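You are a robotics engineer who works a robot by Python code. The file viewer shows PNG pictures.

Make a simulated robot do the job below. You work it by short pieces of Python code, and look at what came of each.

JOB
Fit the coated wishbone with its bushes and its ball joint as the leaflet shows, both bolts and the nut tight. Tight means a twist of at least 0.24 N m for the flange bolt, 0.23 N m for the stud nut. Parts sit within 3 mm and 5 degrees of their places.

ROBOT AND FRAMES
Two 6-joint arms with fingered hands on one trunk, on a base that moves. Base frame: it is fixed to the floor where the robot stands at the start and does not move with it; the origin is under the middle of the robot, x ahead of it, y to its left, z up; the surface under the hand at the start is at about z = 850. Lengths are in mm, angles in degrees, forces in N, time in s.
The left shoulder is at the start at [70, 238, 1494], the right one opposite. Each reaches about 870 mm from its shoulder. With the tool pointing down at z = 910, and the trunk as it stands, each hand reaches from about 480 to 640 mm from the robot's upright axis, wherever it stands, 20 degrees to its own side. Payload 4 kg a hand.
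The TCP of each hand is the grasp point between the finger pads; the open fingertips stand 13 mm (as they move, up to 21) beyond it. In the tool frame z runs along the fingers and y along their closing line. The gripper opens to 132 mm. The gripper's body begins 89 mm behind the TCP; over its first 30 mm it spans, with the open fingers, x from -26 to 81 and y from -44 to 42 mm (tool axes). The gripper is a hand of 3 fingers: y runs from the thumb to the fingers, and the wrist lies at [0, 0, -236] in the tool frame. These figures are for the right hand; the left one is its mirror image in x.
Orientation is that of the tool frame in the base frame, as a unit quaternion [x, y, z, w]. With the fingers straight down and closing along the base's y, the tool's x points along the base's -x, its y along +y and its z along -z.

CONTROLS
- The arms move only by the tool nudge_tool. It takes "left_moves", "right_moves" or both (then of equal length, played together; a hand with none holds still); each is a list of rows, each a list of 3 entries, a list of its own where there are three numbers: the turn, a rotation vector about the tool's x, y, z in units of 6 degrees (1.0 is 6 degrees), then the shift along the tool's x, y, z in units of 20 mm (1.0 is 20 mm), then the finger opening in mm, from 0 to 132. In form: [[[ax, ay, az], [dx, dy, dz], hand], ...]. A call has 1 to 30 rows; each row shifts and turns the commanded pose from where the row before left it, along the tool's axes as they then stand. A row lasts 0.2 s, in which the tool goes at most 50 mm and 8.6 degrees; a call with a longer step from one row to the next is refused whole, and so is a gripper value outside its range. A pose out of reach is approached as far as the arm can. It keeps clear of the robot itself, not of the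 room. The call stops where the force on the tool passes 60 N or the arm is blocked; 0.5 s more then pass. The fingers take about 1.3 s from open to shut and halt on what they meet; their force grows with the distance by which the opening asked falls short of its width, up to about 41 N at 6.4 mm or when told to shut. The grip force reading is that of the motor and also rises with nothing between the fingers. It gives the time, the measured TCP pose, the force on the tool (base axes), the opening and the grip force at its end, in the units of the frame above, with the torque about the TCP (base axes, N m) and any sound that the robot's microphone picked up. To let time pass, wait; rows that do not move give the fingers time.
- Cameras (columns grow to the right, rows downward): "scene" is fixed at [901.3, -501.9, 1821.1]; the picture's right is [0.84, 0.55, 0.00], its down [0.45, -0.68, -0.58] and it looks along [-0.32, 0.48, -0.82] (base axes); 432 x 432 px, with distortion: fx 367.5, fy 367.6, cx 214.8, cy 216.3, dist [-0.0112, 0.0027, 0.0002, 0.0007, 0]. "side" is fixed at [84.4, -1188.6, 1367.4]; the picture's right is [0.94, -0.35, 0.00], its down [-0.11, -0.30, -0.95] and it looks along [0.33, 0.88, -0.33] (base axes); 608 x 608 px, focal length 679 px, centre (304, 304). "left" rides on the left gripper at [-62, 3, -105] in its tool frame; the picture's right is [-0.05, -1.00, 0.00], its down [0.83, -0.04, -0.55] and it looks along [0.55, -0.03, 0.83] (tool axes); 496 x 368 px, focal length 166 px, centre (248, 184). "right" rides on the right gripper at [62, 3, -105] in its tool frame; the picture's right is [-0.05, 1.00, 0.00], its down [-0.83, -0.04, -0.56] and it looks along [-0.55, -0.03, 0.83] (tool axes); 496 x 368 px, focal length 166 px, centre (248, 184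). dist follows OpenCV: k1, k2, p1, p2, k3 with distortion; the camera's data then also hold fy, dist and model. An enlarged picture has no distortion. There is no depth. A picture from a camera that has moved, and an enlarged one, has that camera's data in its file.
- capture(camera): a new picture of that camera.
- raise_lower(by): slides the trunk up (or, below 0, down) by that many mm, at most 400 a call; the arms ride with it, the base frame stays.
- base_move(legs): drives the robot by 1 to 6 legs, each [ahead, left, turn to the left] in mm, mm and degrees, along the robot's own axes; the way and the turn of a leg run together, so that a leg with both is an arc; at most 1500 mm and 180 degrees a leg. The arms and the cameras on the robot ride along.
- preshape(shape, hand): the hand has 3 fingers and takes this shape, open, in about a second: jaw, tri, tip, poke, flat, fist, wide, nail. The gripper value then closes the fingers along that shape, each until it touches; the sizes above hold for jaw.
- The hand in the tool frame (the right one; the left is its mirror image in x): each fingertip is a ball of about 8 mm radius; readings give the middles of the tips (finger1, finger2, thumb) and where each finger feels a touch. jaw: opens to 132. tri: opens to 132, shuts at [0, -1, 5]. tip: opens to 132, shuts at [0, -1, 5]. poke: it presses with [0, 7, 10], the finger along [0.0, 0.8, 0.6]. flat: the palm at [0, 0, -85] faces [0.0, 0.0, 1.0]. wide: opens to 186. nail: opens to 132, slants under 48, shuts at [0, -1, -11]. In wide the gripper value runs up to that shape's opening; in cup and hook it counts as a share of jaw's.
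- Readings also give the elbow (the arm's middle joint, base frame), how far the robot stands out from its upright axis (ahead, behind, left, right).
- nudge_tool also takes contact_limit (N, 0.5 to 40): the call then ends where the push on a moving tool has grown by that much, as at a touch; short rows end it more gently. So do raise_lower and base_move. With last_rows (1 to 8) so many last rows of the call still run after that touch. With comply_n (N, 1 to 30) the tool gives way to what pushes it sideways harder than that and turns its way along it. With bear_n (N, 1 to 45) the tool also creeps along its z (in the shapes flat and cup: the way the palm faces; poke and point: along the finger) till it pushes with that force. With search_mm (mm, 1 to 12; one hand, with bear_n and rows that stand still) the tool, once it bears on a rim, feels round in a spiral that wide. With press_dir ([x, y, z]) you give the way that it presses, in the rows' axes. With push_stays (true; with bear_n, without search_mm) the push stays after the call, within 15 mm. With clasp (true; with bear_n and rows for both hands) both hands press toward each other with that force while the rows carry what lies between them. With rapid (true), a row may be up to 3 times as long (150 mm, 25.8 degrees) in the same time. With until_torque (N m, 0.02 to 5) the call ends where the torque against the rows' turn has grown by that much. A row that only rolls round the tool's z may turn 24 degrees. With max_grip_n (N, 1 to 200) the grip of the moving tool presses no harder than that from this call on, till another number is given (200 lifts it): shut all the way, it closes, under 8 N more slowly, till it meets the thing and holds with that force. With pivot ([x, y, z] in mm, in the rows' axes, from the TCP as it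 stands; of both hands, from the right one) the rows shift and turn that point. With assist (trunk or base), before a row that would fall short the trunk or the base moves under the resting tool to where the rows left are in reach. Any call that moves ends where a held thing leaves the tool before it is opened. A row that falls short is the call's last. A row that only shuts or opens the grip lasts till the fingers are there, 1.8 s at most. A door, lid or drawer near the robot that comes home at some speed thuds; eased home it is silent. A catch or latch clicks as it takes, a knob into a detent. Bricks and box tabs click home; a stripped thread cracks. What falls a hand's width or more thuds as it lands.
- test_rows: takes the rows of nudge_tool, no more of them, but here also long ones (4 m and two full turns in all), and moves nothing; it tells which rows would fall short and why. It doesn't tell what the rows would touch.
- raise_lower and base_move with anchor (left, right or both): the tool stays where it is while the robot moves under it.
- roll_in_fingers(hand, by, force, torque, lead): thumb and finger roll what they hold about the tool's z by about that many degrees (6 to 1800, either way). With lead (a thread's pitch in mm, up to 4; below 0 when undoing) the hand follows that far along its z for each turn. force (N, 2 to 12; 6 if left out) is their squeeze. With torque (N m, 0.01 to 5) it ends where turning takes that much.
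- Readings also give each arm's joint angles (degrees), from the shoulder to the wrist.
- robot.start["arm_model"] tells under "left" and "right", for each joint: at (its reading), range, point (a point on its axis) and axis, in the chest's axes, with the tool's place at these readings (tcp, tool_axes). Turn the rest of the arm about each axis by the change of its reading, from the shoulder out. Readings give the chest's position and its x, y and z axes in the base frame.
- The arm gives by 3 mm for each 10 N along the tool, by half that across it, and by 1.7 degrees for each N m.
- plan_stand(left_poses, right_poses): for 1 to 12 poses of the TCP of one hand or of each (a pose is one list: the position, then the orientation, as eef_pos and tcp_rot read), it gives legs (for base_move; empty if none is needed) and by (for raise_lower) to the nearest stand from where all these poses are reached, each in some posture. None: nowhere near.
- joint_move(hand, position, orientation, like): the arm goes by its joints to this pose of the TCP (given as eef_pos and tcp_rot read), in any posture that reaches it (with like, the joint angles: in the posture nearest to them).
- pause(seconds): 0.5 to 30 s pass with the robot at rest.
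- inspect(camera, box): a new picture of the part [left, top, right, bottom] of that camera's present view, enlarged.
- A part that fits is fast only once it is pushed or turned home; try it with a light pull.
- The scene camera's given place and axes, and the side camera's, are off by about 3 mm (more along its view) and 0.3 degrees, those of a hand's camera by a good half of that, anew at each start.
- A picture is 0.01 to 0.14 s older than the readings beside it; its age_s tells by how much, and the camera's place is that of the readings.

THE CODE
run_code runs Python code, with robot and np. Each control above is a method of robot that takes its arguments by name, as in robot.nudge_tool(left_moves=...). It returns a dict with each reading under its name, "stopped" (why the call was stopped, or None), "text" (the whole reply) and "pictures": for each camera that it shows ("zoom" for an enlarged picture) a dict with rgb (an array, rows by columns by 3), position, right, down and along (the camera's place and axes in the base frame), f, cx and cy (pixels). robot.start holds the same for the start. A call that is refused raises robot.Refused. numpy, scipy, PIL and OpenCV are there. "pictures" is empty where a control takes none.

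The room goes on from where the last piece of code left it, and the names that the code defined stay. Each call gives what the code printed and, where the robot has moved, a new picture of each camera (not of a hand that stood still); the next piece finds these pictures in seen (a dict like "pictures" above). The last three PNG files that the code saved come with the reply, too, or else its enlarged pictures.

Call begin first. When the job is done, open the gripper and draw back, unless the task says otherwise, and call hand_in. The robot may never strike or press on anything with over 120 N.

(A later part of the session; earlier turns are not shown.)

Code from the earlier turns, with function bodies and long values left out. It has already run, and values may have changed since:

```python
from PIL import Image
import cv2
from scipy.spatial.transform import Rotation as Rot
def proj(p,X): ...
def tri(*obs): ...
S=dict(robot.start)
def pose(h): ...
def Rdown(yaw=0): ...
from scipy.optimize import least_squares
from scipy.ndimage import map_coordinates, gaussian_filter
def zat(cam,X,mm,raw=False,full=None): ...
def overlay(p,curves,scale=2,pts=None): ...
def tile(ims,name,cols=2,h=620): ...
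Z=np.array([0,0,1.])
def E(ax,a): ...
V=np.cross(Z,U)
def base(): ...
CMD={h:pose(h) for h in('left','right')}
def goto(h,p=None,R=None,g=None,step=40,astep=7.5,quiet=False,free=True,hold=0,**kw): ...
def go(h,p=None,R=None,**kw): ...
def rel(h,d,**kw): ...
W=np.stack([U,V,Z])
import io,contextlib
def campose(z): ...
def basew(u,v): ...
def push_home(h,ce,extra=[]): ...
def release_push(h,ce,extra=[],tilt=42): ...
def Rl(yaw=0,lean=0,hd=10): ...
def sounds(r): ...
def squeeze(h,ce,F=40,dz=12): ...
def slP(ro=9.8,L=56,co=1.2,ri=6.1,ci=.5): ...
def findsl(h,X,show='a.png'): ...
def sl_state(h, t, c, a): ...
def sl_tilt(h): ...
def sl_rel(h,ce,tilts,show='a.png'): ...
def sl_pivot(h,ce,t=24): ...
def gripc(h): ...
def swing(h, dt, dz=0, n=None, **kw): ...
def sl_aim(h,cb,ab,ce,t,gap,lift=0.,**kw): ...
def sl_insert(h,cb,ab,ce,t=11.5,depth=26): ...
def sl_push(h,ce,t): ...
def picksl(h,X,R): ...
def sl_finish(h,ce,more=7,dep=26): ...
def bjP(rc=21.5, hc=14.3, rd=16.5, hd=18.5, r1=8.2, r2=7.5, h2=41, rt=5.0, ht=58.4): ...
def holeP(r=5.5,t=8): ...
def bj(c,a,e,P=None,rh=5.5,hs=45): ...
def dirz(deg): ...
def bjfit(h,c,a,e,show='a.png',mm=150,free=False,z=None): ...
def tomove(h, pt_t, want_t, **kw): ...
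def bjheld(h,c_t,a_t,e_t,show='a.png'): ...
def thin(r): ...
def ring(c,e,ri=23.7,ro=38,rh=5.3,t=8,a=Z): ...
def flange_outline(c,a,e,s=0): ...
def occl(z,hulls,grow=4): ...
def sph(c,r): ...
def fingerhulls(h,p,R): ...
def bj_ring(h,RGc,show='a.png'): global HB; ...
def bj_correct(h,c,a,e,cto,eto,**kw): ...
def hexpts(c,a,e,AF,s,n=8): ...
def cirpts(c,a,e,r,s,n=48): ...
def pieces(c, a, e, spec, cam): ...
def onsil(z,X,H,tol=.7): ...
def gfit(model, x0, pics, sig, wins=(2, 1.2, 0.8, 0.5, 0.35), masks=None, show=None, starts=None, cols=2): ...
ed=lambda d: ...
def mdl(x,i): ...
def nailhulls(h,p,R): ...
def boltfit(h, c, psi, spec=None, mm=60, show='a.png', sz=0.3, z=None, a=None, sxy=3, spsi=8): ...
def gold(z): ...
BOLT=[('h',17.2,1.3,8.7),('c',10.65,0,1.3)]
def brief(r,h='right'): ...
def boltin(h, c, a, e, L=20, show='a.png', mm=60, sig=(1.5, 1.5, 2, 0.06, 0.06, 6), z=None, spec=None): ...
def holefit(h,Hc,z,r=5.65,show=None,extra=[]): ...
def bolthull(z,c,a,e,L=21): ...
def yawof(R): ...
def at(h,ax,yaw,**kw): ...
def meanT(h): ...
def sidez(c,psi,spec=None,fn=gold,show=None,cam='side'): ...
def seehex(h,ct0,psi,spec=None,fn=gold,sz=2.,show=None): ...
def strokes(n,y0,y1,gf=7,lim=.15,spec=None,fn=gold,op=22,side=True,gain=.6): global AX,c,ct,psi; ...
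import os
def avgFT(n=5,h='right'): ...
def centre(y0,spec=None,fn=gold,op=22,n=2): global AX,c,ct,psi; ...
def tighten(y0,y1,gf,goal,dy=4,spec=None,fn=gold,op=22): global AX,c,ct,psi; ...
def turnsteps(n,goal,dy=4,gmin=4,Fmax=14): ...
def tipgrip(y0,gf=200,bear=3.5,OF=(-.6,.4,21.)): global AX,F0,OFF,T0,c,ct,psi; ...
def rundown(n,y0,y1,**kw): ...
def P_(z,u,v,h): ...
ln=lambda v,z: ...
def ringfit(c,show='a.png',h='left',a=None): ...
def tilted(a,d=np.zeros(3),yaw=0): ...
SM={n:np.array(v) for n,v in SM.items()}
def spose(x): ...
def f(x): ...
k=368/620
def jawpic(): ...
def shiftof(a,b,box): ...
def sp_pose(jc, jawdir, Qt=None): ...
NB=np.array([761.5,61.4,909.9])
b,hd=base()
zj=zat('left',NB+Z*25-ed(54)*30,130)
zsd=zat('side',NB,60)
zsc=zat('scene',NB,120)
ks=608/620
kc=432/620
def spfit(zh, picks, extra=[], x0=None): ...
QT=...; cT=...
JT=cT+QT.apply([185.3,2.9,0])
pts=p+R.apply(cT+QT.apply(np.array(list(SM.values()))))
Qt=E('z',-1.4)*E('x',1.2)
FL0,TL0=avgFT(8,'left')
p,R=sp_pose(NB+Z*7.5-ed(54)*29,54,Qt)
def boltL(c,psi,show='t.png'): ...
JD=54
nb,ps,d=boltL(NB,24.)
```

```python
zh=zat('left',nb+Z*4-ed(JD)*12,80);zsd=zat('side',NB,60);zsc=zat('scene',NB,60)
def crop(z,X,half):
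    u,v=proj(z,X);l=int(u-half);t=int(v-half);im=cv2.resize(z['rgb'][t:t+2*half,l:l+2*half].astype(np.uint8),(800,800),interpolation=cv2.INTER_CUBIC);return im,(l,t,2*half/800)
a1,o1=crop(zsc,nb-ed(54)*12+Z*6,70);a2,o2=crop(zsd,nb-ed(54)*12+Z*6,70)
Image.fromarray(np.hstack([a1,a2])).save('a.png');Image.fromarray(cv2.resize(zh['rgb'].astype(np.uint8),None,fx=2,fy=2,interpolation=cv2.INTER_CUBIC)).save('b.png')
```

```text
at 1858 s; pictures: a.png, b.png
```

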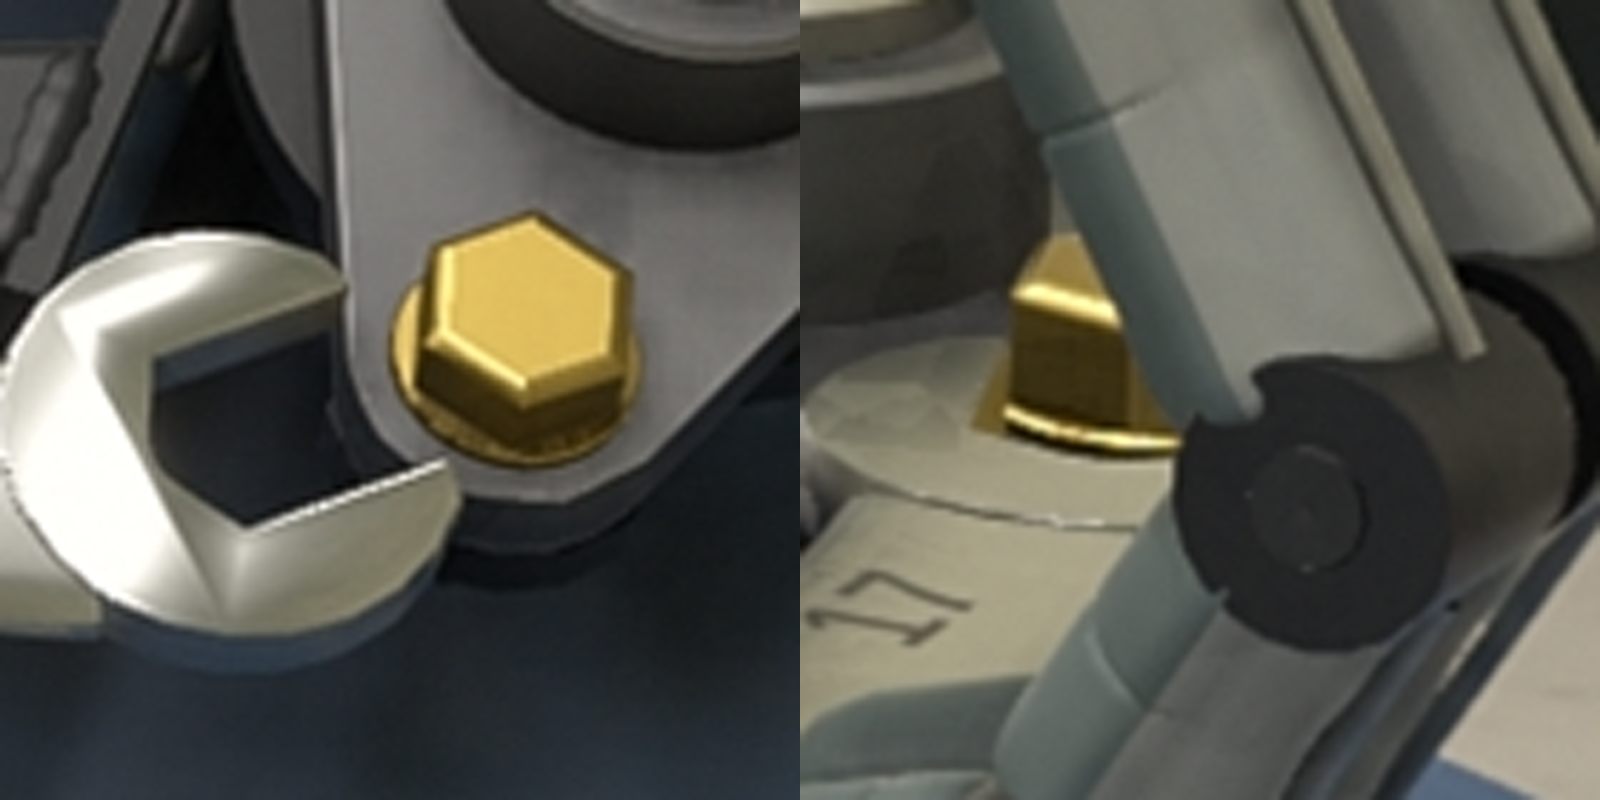

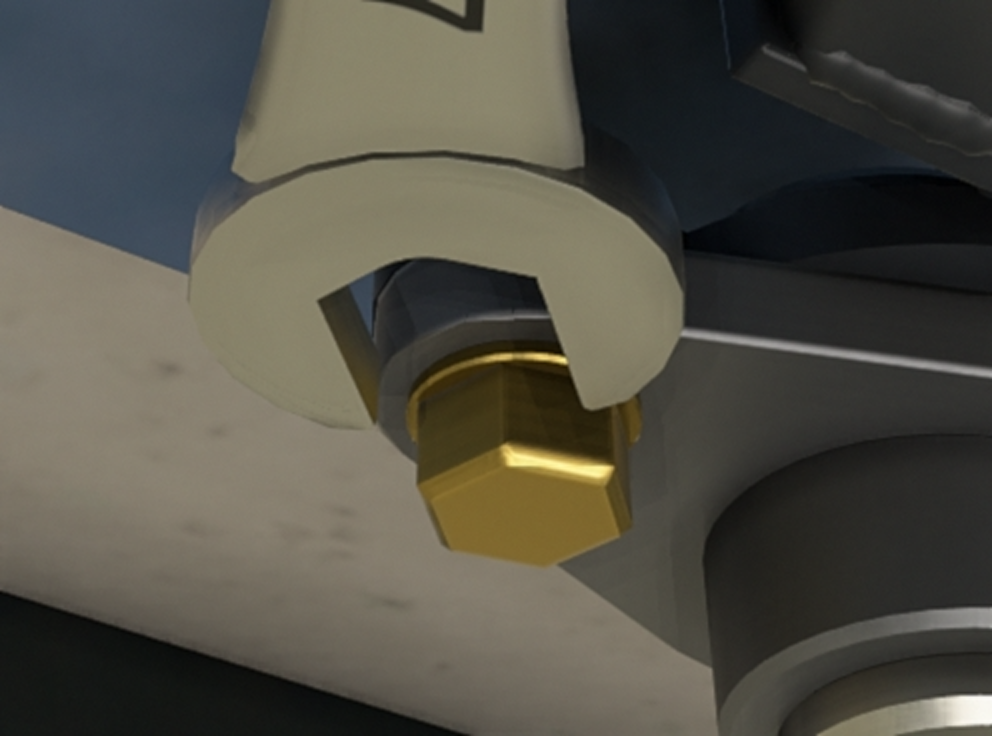

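```python
def relfit(zh,hp,zs,o,sp):
    P={}
    for n in hp:
        X,e=tri((zh,hp[n][0]/2,hp[n][1]/2),(zs,o[0]+sp[n][0]*o[2],o[1]+sp[n][1]*o[2]));P[n]=X;print(n,X,e)
    jc=(P['Lin']+P['Rin'])/2;dj=P['Ltip']-P['Lin']+P['Rtip']-P['Rin'];dj/=np.linalg.norm(dj);ang=np.degrees(np.arctan2(dj[1],dj[0]));d=P['top']-jc
    print('mouth dir',round(ang,1),'slope',round(dj[2],3),'widths',np.linalg.norm(P['Lin']-P['Rin']).round(1),np.linalg.norm(P['Ltip']-P['Rtip']).round(1),'bolt top from throat: ahead,left,up',round(d@ed(ang),1),round(d@ed(ang+90),1),round(d[2],1));return P
PP=relfit(zh,dict(Ltip=(374,425),Rtip=(590,408),Lin=(318,301),Rin=(537,277),top=(528,516)),zsc,o1,dict(Ltip=(444,462),Rtip=(345,291),Lin=(248,529),Rin=(155,359),top=(527,301)))
p,R=campose(zh);print('model',p+R.apply(cT+QT.apply(SM['Lin'])))
x=gfit(lambda x,i:(x[:3],Z,ed(x[3]),BOLT),np.r_[nb,23],[gold(zsc)],[4,4,.3,5],wins=(4,2.5,1.5,.9),starts=[np.r_[i,j,0,0] for i,j in((0,0),(3,3),(3,0),(0,3))]);print(x)
```

```text
Ltip [765.06  46.21 918.98] [1.31, 1.31]
Rtip [750.42  56.89 919.13] [0.89, 0.89]
Lin [754.42  31.48 919.07] [1.35, 1.35]
Rin [740.31  41.98 918.97] [1.25, 1.25]
top [764.05  62.8  920.93] [1.28, 1.28]
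mouth dir 55.0 slope 0.002 widths 17.6 18.1 bolt top from throat: ahead,left,up 30.9 1.3 1.9
model [750.68  26.86 920.77]
score 0.56 [(0.12, 80)]
[763.56  65.19 910.07  20.82]
at 1858 s; pictures: none, as the robot has not moved
```

```python
def spmove(d=np.zeros(3),yaw=0,about=None,**kw):
    p,R=CMD['left'];j=p+R.apply(JT) if about is None else about;Q=E('z',yaw)
    kw.setdefault('quiet',True);kw.setdefault('free',False)
    if abs(yaw)>3:
        n=int(np.ceil(abs(yaw)/3))
        for i in range(1,n+1):
            Q=E('z',yaw*i/n);r=goto('left',j+d*i/n+Q.apply(p-j),Q*R,**kw)
            if r['stopped']: break
        return r
    return goto('left',j+d+Q.apply(p-j),Q*R,**kw)
def spF(n=3):
    F,T=avgFT(n,'left');F=W.T@(F-FL0);T=T-TL0;p,R=pose('left');j=p+R.apply(JT)
    tz=T[2]+np.cross((p-j)/1000,F)[2]
    print(f"t {S['clock']:.0f} F ahead {F@ed(JD):.2f} left {F@ed(JD+90):.2f} up {F[2]:.2f} Tz@tcp {T[2]:.3f} Tz@bolt {tz:.3f} gap {S['left_finger_gap']}");return F,tz
JD=52.7
spmove(Z*2.5+ed(JD+90)*.2,-2.3,hold=2)
spF()
r=spmove(ed(JD)*6,step=1.5,contact_limit=2,hold=1);spF()
def look(c):
    global zh,zsc,o1
    zh=zat('left',c+Z*4-ed(JD)*6,80);zsc=zat('scene',c,60);a1,o1=crop(zsc,c-ed(JD)*6+Z*6,70)
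    b=cv2.resize(zh['rgb'].astype(np.uint8),None,fx=2,fy=2,interpolation=cv2.INTER_CUBIC);Image.fromarray(np.hstack([a1,np.pad(b,((0,64),(0,0),(0,0)))])).save('a.png')
look(nb)
```

```text
t 1861 F ahead 0.17 left -0.06 up 0.15 Tz@tcp -0.010 Tz@bolt -0.009 gap 13.0
t 1864 F ahead 0.02 left 0.02 up 0.12 Tz@tcp -0.004 Tz@bolt -0.006 gap 13.0
at 1864 s; pictures: scene, left, side, a.png
```

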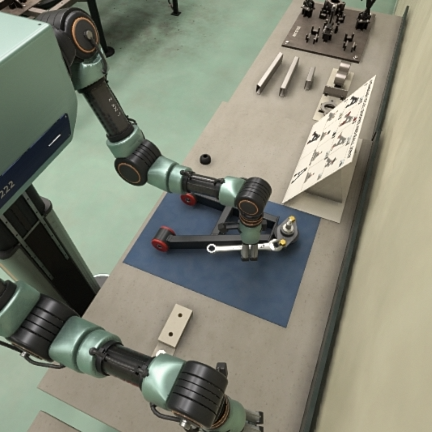

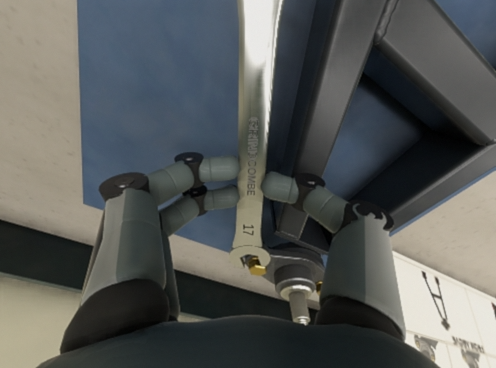

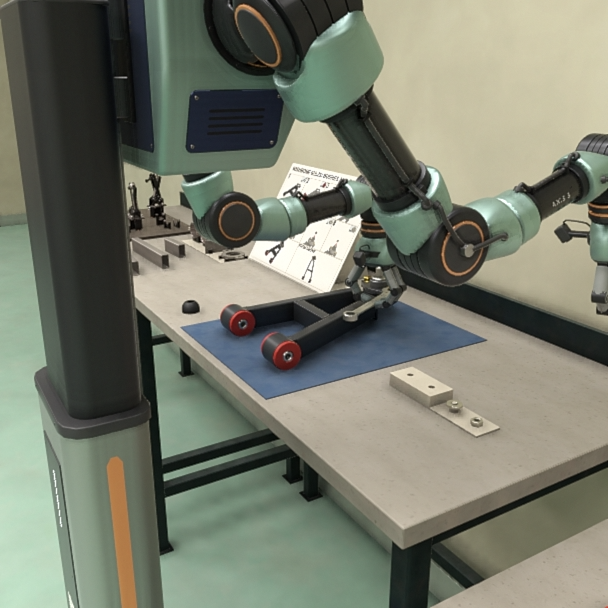

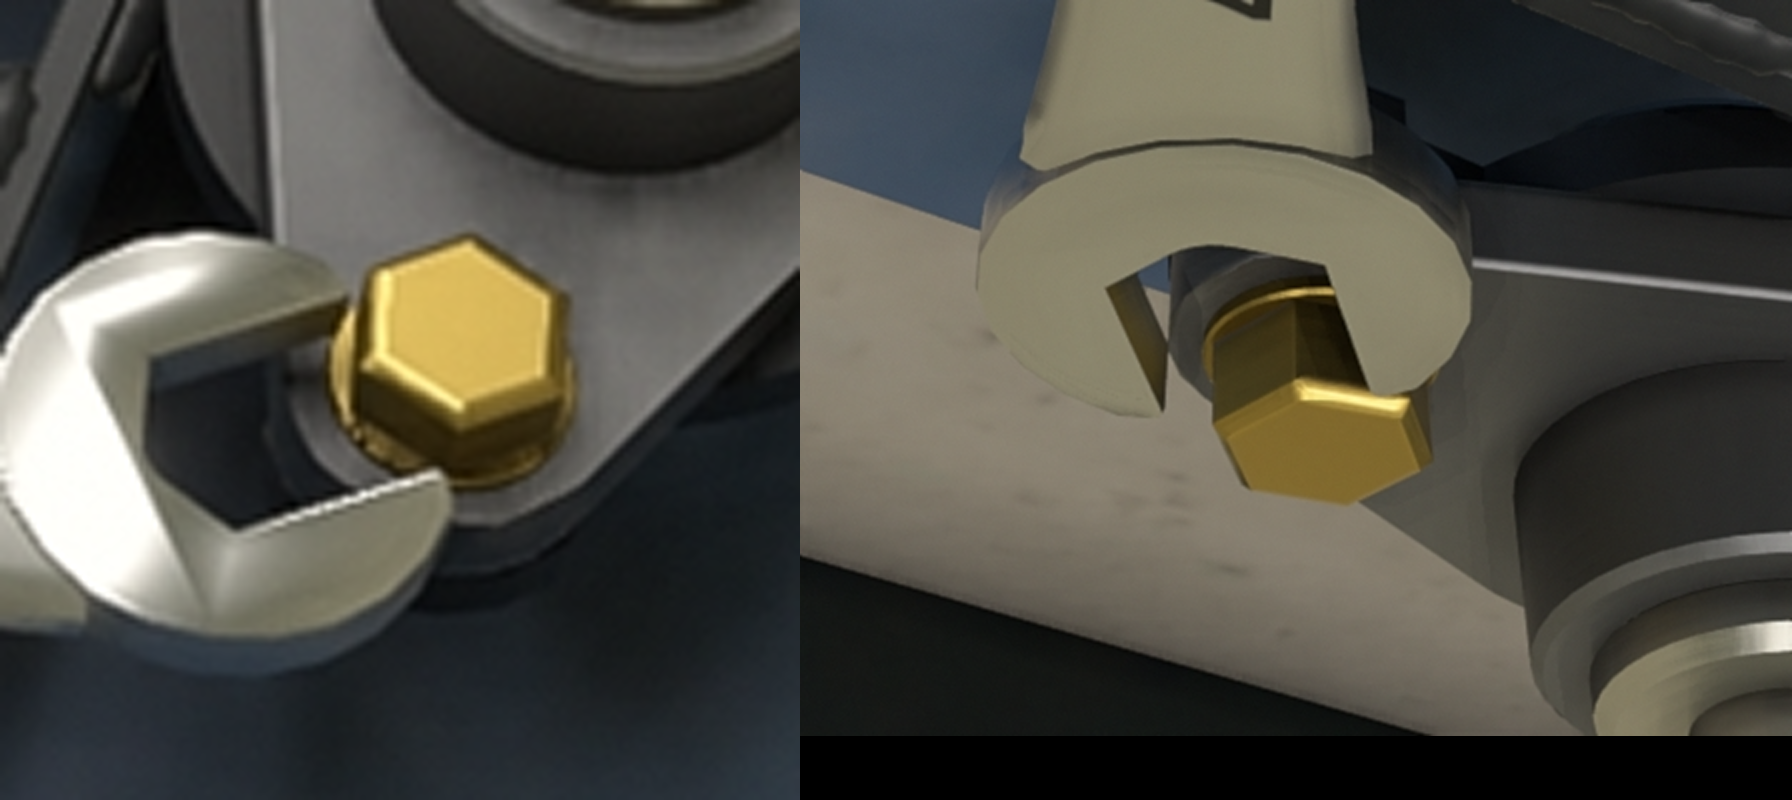

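```python
PP=relfit(zh,dict(Ltip=(1162-800,413),Rtip=(1377-800,395),Lin=(1106-800,288),Rin=(1326-800,265),top=(1325-800,452)),zsc,o1,dict(Ltip=(440,472),Rtip=(347,297),Lin=(238,532),Rin=(151,357),top=(464,324)))
```

```text
Ltip [768.66  49.62 918.87] [1.7, 1.7]
Rtip [754.36  60.89 919.06] [1.34, 1.34]
Lin [757.24  35.23 918.98] [1.7, 1.7]
Rin [743.39  46.38 919.05] [1.59, 1.59]
top [763.87  63.53 919.12] [1.62, 1.62]
mouth dir 52.2 slope -0.003 widths 17.8 18.2 bolt top from throat: ahead,left,up 26.3 3.2 0.1
at 1864 s; pictures: none, as the robot has not moved
```

```python
spmove(ed(JD+90)*3.0+Z*.5,hold=2)
r=spmove(ed(JD)*8,step=1.2,contact_limit=2,hold=1);print(r['stopped']);spF()
look(nb)
```

```text
None
t 1868 F ahead -0.67 left -0.16 up 0.03 Tz@tcp 0.010 Tz@bolt 0.035 gap 13.0
at 1868 s; pictures: scene, left, side, a.png
```

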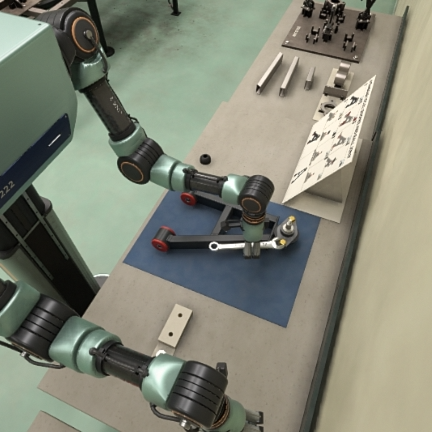

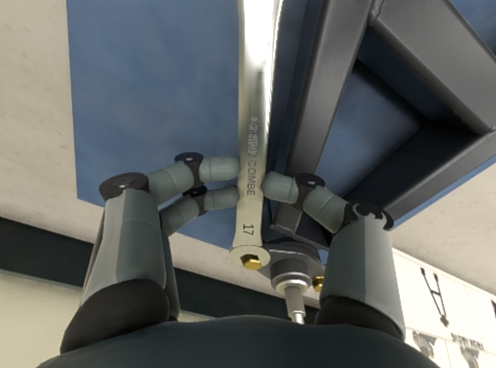

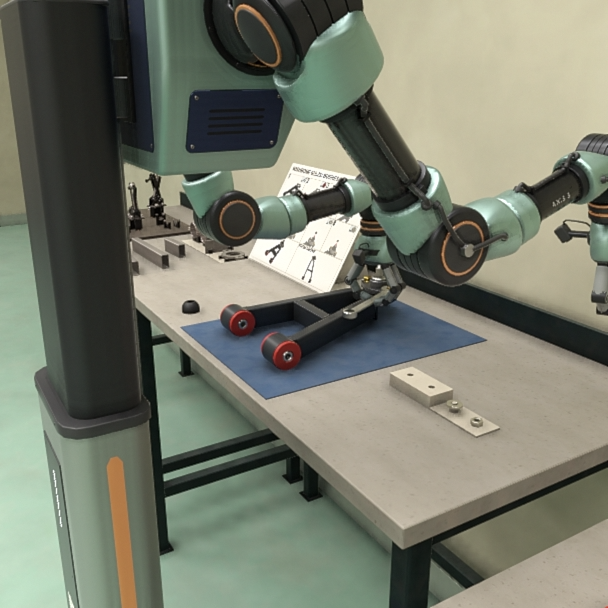

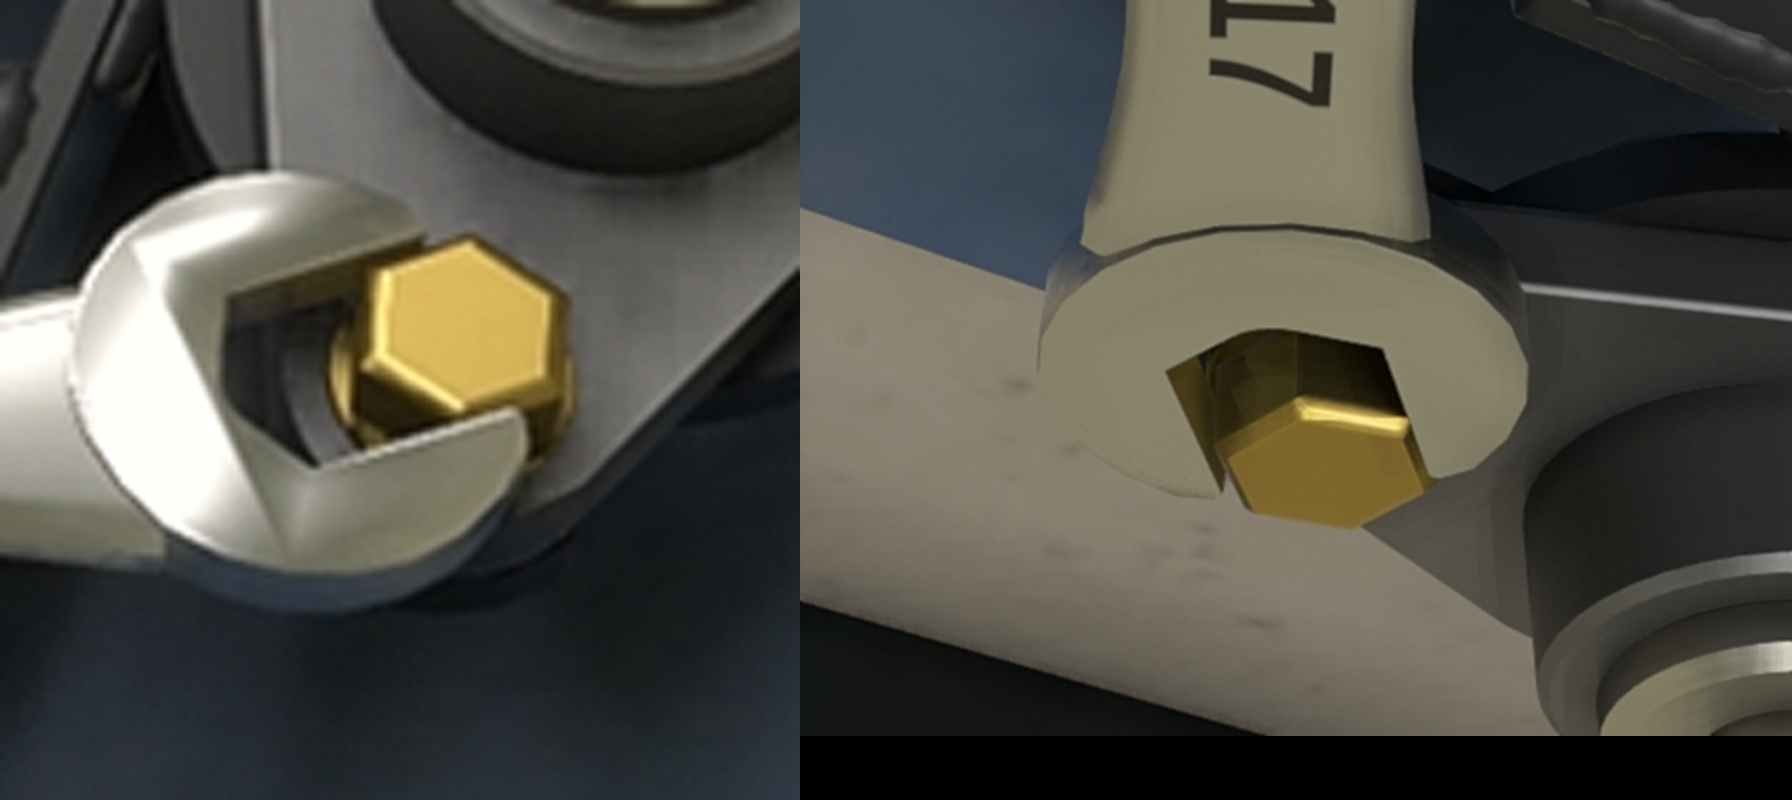

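```python
r=spmove(ed(JD)*11,step=1.2,contact_limit=2.5,hold=1);print(r['stopped']);spF()
look(nb)
```

```text
None
t 1872 F ahead -0.54 left 0.19 up 0.15 Tz@tcp 0.020 Tz@bolt 0.014 gap 13.0
at 1872 s; pictures: scene, left, side, a.png
```

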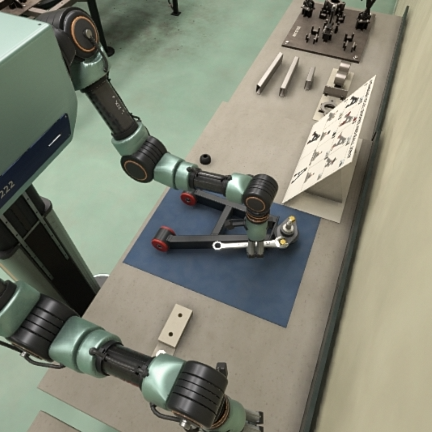

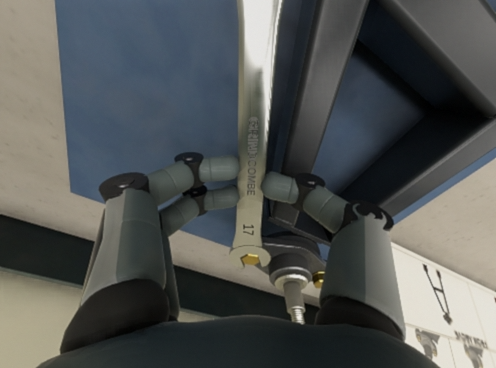

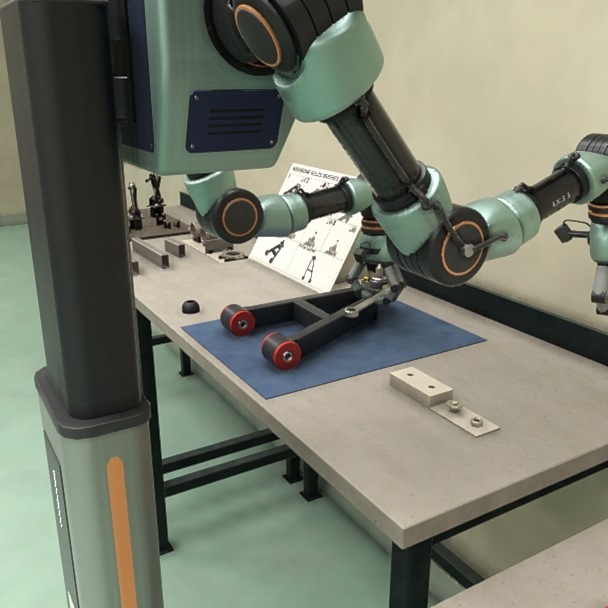

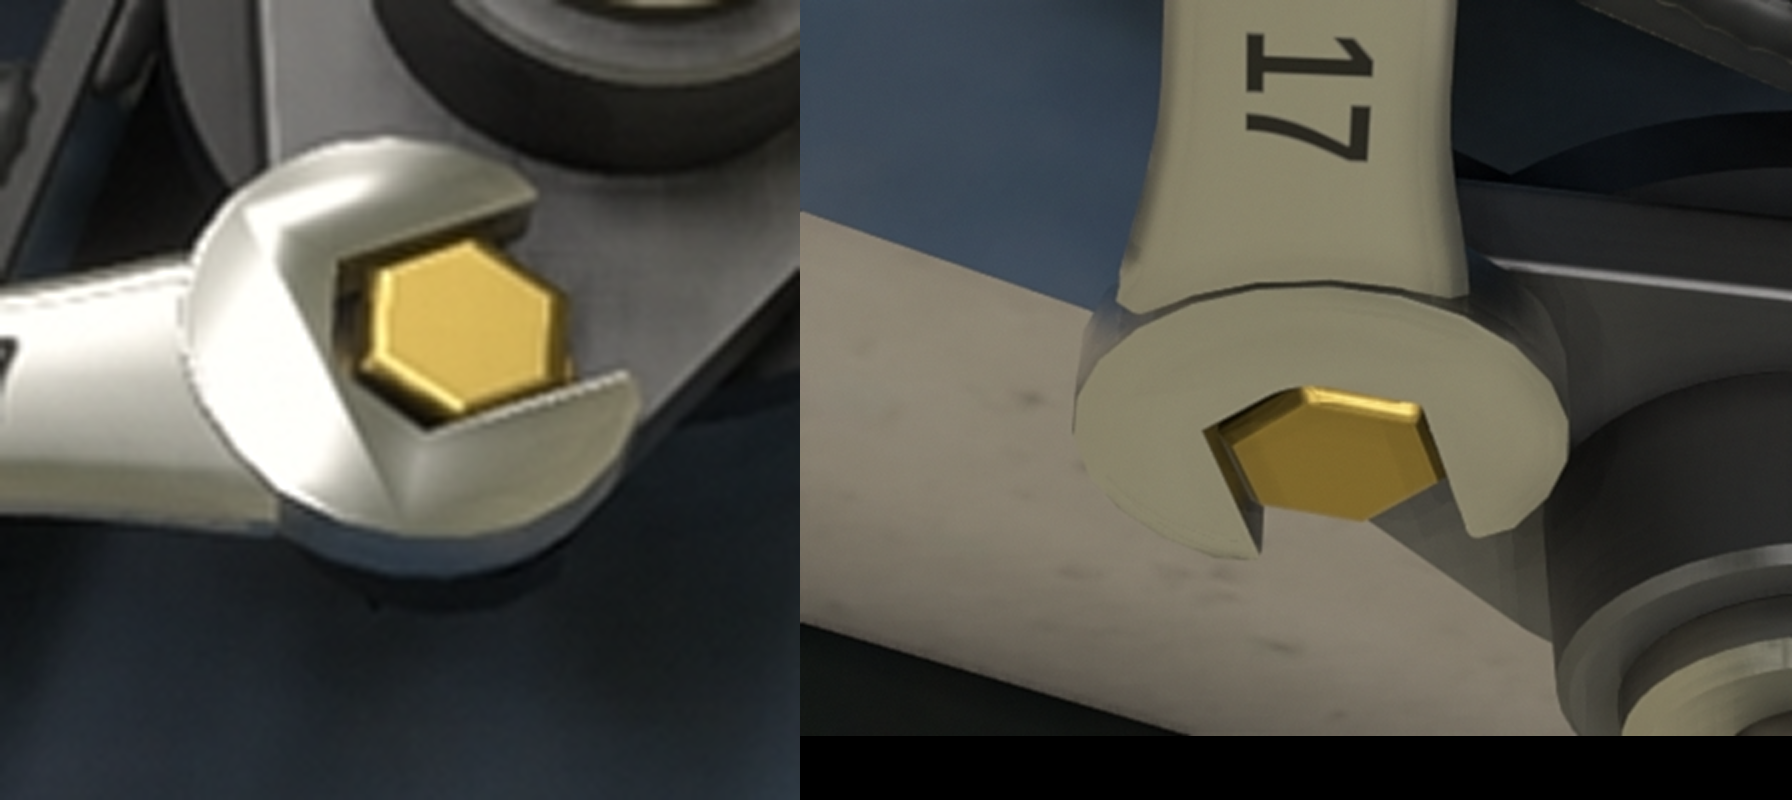

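```python
def hexang(c,cam='scene',ztop=9.6):
    z=zat(cam,c,60);g=np.arange(-14,14.01,.1);X,Y=np.meshgrid(g,g);P=np.stack([X+c[0],Y+c[1],0*X+c[2]+ztop],-1).reshape(-1,3)
    uv=proj(z,P)-.5;I=np.stack([map_coordinates(z['rgb'][...,k_].astype(float),[uv[:,1],uv[:,0]],order=1) for k_ in range(3)],-1).reshape(X.shape+(3,))
    gd=(I[...,0]-I[...,2])/(I[...,0]+I[...,2]+25)>.25;lv=np.percentile(I[...,0][gd],70);m=(gd&(I[...,0]>lv*.86)).astype(np.uint8)
    m=cv2.morphologyEx(m,cv2.MORPH_OPEN,cv2.getStructuringElement(cv2.MORPH_ELLIPSE,(15,15)))>0
    w=X[m]+1j*Y[m];c0=w.mean();a=np.degrees(np.angle(((w-c0)**6).sum()))/6
    return (a+30)%60,np.array([c[0]+c0.real,c[1]+c0.imag])
def wrench(c,goal,nmax,dy=2,angf=None):
    global JD
    angf=angf or hexang;out=[]
    for i in range(nmax):
        r=spmove(yaw=-dy,hold=1,contact_limit=5);JD-=dy
        if r.get('heard'): print('HEARD',r['heard'])
        t1=None
        F,tz=spF(3);a,cc=angf(c);print('    mouth',round(JD,1),'flat',round(a,1),cc.round(1),r['stopped'] or '');out.append(tz)
        if tz>=goal or np.linalg.norm(F)>7.5 or r['stopped']: break
    return out
spmove(ed(JD)*1.5-Z*.4,hold=1);spF()
cN=np.array([763.6,65.0,909.9]);print(hexang(cN))
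wrench(cN,.30,12)
look(nb)
```

```text
t 1874 F ahead -1.54 left 0.35 up -0.03 Tz@tcp -0.000 Tz@bolt -0.000 gap 12.5
(np.float64(24.05213288532973), array([763.09,  65.11]))
t 1876 F ahead -1.34 left -0.34 up 0.21 Tz@tcp 0.020 Tz@bolt 0.070 gap 12.7
    mouth 50.7 flat 23.0 [763.1  65.1] 
t 1878 F ahead -1.02 left -0.31 up 0.15 Tz@tcp -0.004 Tz@bolt 0.040 gap 12.6
    mouth 48.7 flat 20.5 [763.1  65.2] 
t 1880 F ahead -0.83 left -0.39 up 0.03 Tz@tcp 0.023 Tz@bolt 0.069 gap 12.6
    mouth 46.7 flat 18.9 [763.1  65.2] 
t 1882 F ahead -0.56 left 0.09 up 0.12 Tz@tcp 0.030 Tz@bolt 0.032 gap 12.6
    mouth 44.7 flat 16.4 [763.1  65.2] 
t 1884 F ahead 0.04 left -0.65 up 0.04 Tz@tcp 0.040 Tz@bolt 0.091 gap 12.6
    mouth 42.7 flat 14.6 [763.2  65.3] 
t 1886 F ahead -0.17 left -0.21 up 0.15 Tz@tcp 0.026 Tz@bolt 0.046 gap 12.2
    mouth 40.7 flat 12.6 [763.1  65.2] 
t 1889 F ahead -0.51 left -0.58 up 0.30 Tz@tcp 0.033 Tz@bolt 0.089 gap 12.1
    mouth 38.7 flat 10.1 [763.2  65.3] 
t 1891 F ahead -0.43 left -1.04 up 0.19 Tz@tcp 0.026 Tz@bolt 0.117 gap 12.1
    mouth 36.7 flat 8.2 [763.2  65.2] 
t 1893 F ahead -0.52 left -0.84 up -0.07 Tz@tcp 0.023 Tz@bolt 0.099 gap 12.1
    mouth 34.7 flat 6.3 [763.2  65.2] 
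t 1896 F ahead -1.11 left -0.40 up 0.21 Tz@tcp 0.036 Tz@bolt 0.088 gap 12.1
    mouth 32.7 flat 4.5 [763.2  65.2] 
t 1898 F ahead -0.33 left -0.41 up 0.05 Tz@tcp 0.033 Tz@bolt 0.072 gap 12.1
    mouth 30.7 flat 2.6 [763.2  65.2] 
t 1900 F ahead 0.47 left -0.96 up 0.25 Tz@tcp 0.036 Tz@bolt 0.104 gap 12.7
    mouth 28.7 flat 0.4 [763.2  65.2]
at 1900 s; pictures: scene, left, side, a.png
```

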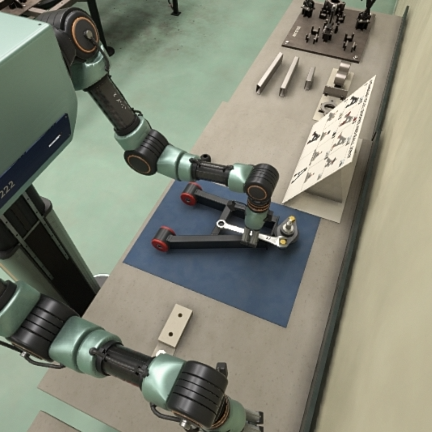

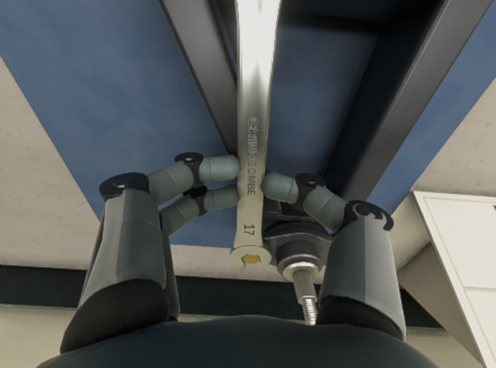

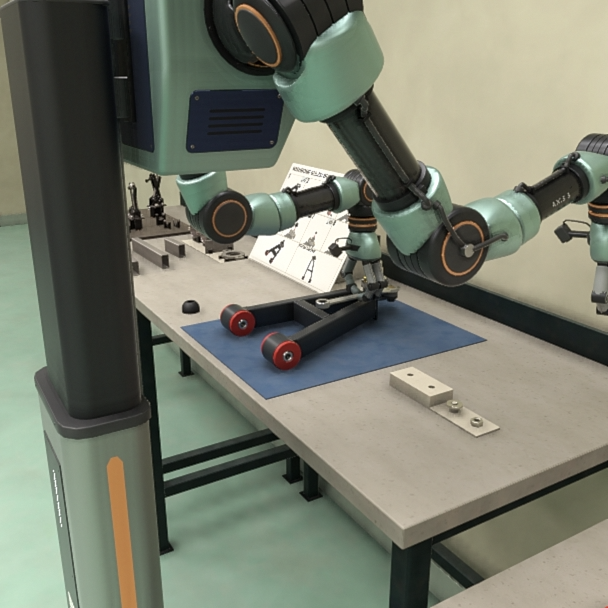

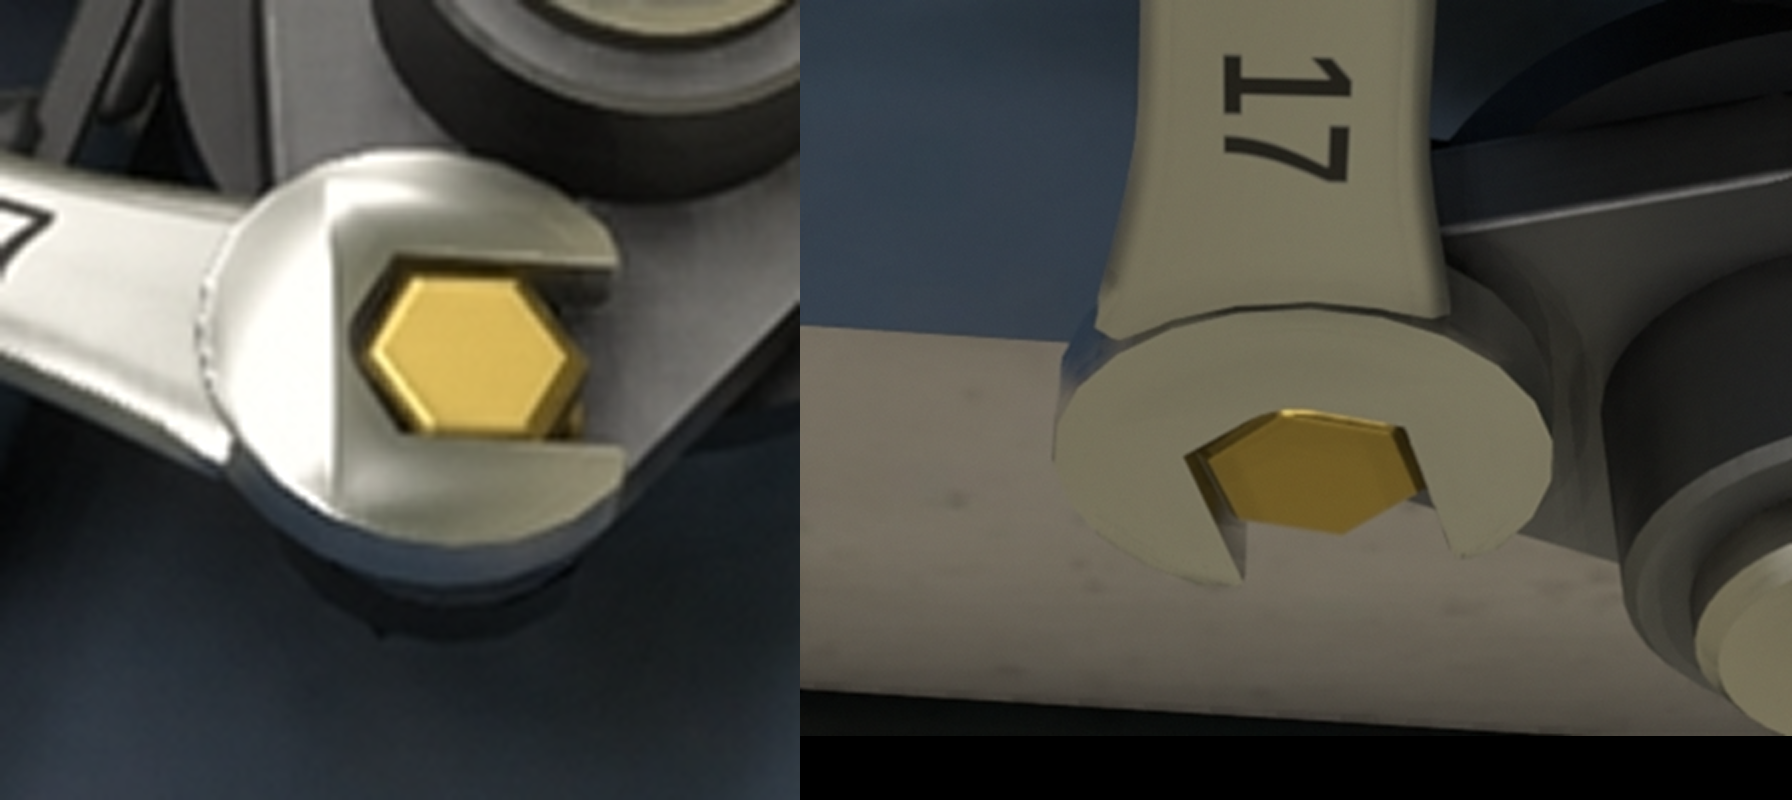

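```python
def instT():
    F=np.array(S['left_ft_force'])-W.T@FL0;T=np.array(S['left_ft_torque'])-TL0;p,R=pose('left');j=p+R.apply(JT);return T[2]+np.cross((p-j)/1000,F)[2]
def wrench(c,goal,nmax,dy=3,angf=None,jmin=-999):
    global JD
    angf=angf or hexang;out=[]
    for i in range(nmax):
        if JD-dy<jmin: print('end of arc');break
        r=spmove(yaw=-dy,contact_limit=5);JD-=dy;t1=instT()
        if r.get('heard'): print('HEARD',r['heard'])
        with contextlib.redirect_stdout(io.StringIO()) as o: F,tz=spF(3)
        a,cc=angf(c);print(o.getvalue().strip(),f'| first {t1:.2f} mouth {JD:.1f} flat {a:.1f}',cc.round(1),r['stopped'] or '');out.append(tz)
        if tz>=goal or np.linalg.norm(F)>7.5 or r['stopped']: break
    return out
wrench(cN,.30,13,jmin=-10.5)
look(nb)
```

```text
t 1902 F ahead -0.31 left -0.90 up 0.19 Tz@tcp 0.016 Tz@bolt 0.094 gap 12.7 | first 0.14 mouth 25.7 flat 57.7 [763.3  65.1] 
t 1904 F ahead -0.86 left -0.84 up -0.12 Tz@tcp -0.000 Tz@bolt 0.082 gap 12.6 | first 0.17 mouth 22.7 flat 55.4 [763.2  65.1] 
t 1906 F ahead -1.28 left -1.38 up 0.10 Tz@tcp 0.006 Tz@bolt 0.139 gap 12.6 | first 0.13 mouth 19.7 flat 52.9 [763.2  65.1] 
t 1909 F ahead -2.21 left -1.50 up 0.38 Tz@tcp 0.023 Tz@bolt 0.183 gap 12.6 | first 0.19 mouth 16.7 flat 49.0 [763.2  65. ] 
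t 1911 F ahead -0.92 left -1.66 up 0.01 Tz@tcp 0.006 Tz@bolt 0.156 gap 12.6 | first 0.25 mouth 13.7 flat 46.2 [763.3  64.9] 
t 1913 F ahead -2.31 left -1.40 up 0.02 Tz@tcp 0.050 Tz@bolt 0.204 gap 12.6 | first 0.23 mouth 10.7 flat 44.2 [763.3  64.8] 
t 1915 F ahead -1.82 left -1.94 up 0.19 Tz@tcp 0.020 Tz@bolt 0.208 gap 12.6 | first 0.23 mouth 7.7 flat 41.8 [763.3  64.8] 
t 1918 F ahead -2.47 left -1.93 up 0.00 Tz@tcp 0.040 Tz@bolt 0.240 gap 12.6 | first 0.25 mouth 4.7 flat 38.9 [763.3  64.8] 
t 1920 F ahead -2.56 left -2.02 up 0.28 Tz@tcp 0.046 Tz@bolt 0.254 gap 12.6 | first 0.24 mouth 1.7 flat 34.5 [763.3  64.8] 
t 1922 F ahead -2.25 left -1.80 up 0.40 Tz@tcp 0.053 Tz@bolt 0.238 gap 12.5 | first 0.22 mouth -1.3 flat 31.5 [763.3  64.8] 
t 1924 F ahead -2.66 left -1.85 up 0.35 Tz@tcp 0.063 Tz@bolt 0.260 gap 12.6 | first 0.21 mouth -4.3 flat 29.1 [763.3  65. ] 
t 1926 F ahead -2.40 left -2.38 up 0.01 Tz@tcp 0.076 Tz@bolt 0.310 gap 12.6 | first 0.37 mouth -7.3 flat 26.7 [763.2  65. ]
at 1926 s; pictures: scene, left, side, a.png
```

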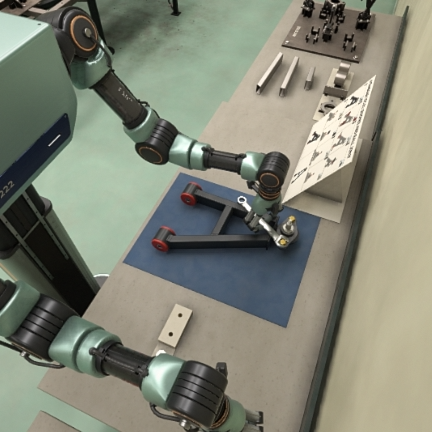

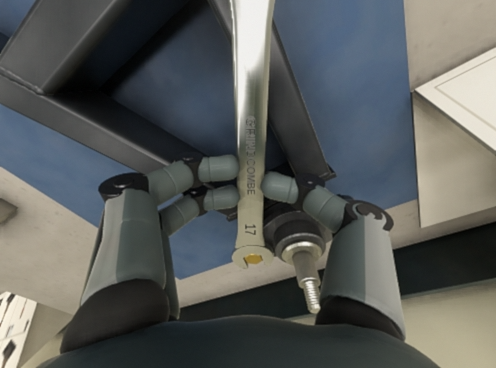

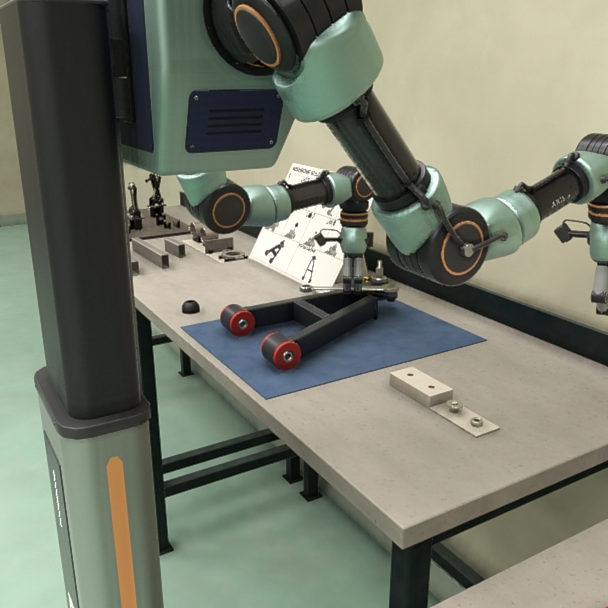

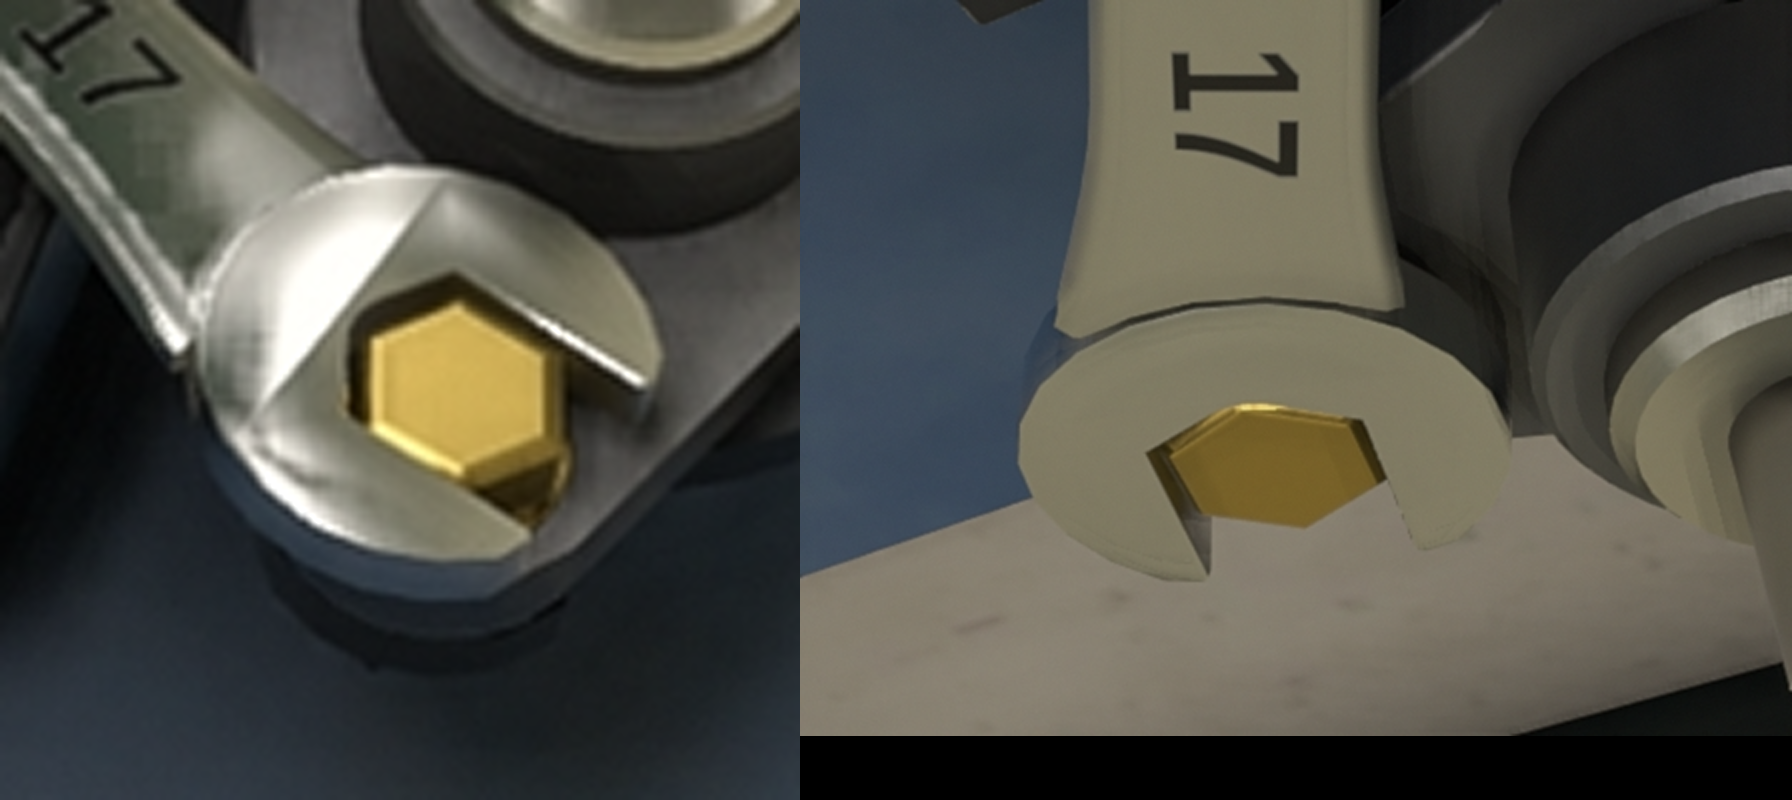

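```python
spF(8)
wrench(cN,.36,2,dy=2.5)
spF(10);print(hexang(cN),S['left_touch'])
look(nb)
```

```text
t 1930 F ahead -2.31 left -2.14 up 0.35 Tz@tcp 0.064 Tz@bolt 0.277 gap 13.1
t 1933 F ahead -1.29 left -2.49 up 0.26 Tz@tcp 0.066 Tz@bolt 0.289 gap 13.1 | first 0.27 mouth -9.8 flat 25.2 [763.2  65.1] 
t 1935 F ahead -0.93 left -2.85 up 0.35 Tz@tcp 0.066 Tz@bolt 0.311 gap 13.2 | first 0.35 mouth -12.3 flat 22.8 [763.2  65.2] 
t 1940 F ahead -1.01 left -2.76 up 0.33 Tz@tcp 0.072 Tz@bolt 0.311 gap 13.3
(np.float64(23.050494594209294), array([763.16,  65.18])) [[-11.9, 8.8, -11.4], [10.6, 8.0, -10.9], [0.1, -9.8, -10.9]]
at 1940 s; pictures: scene, left, side, a.png
```

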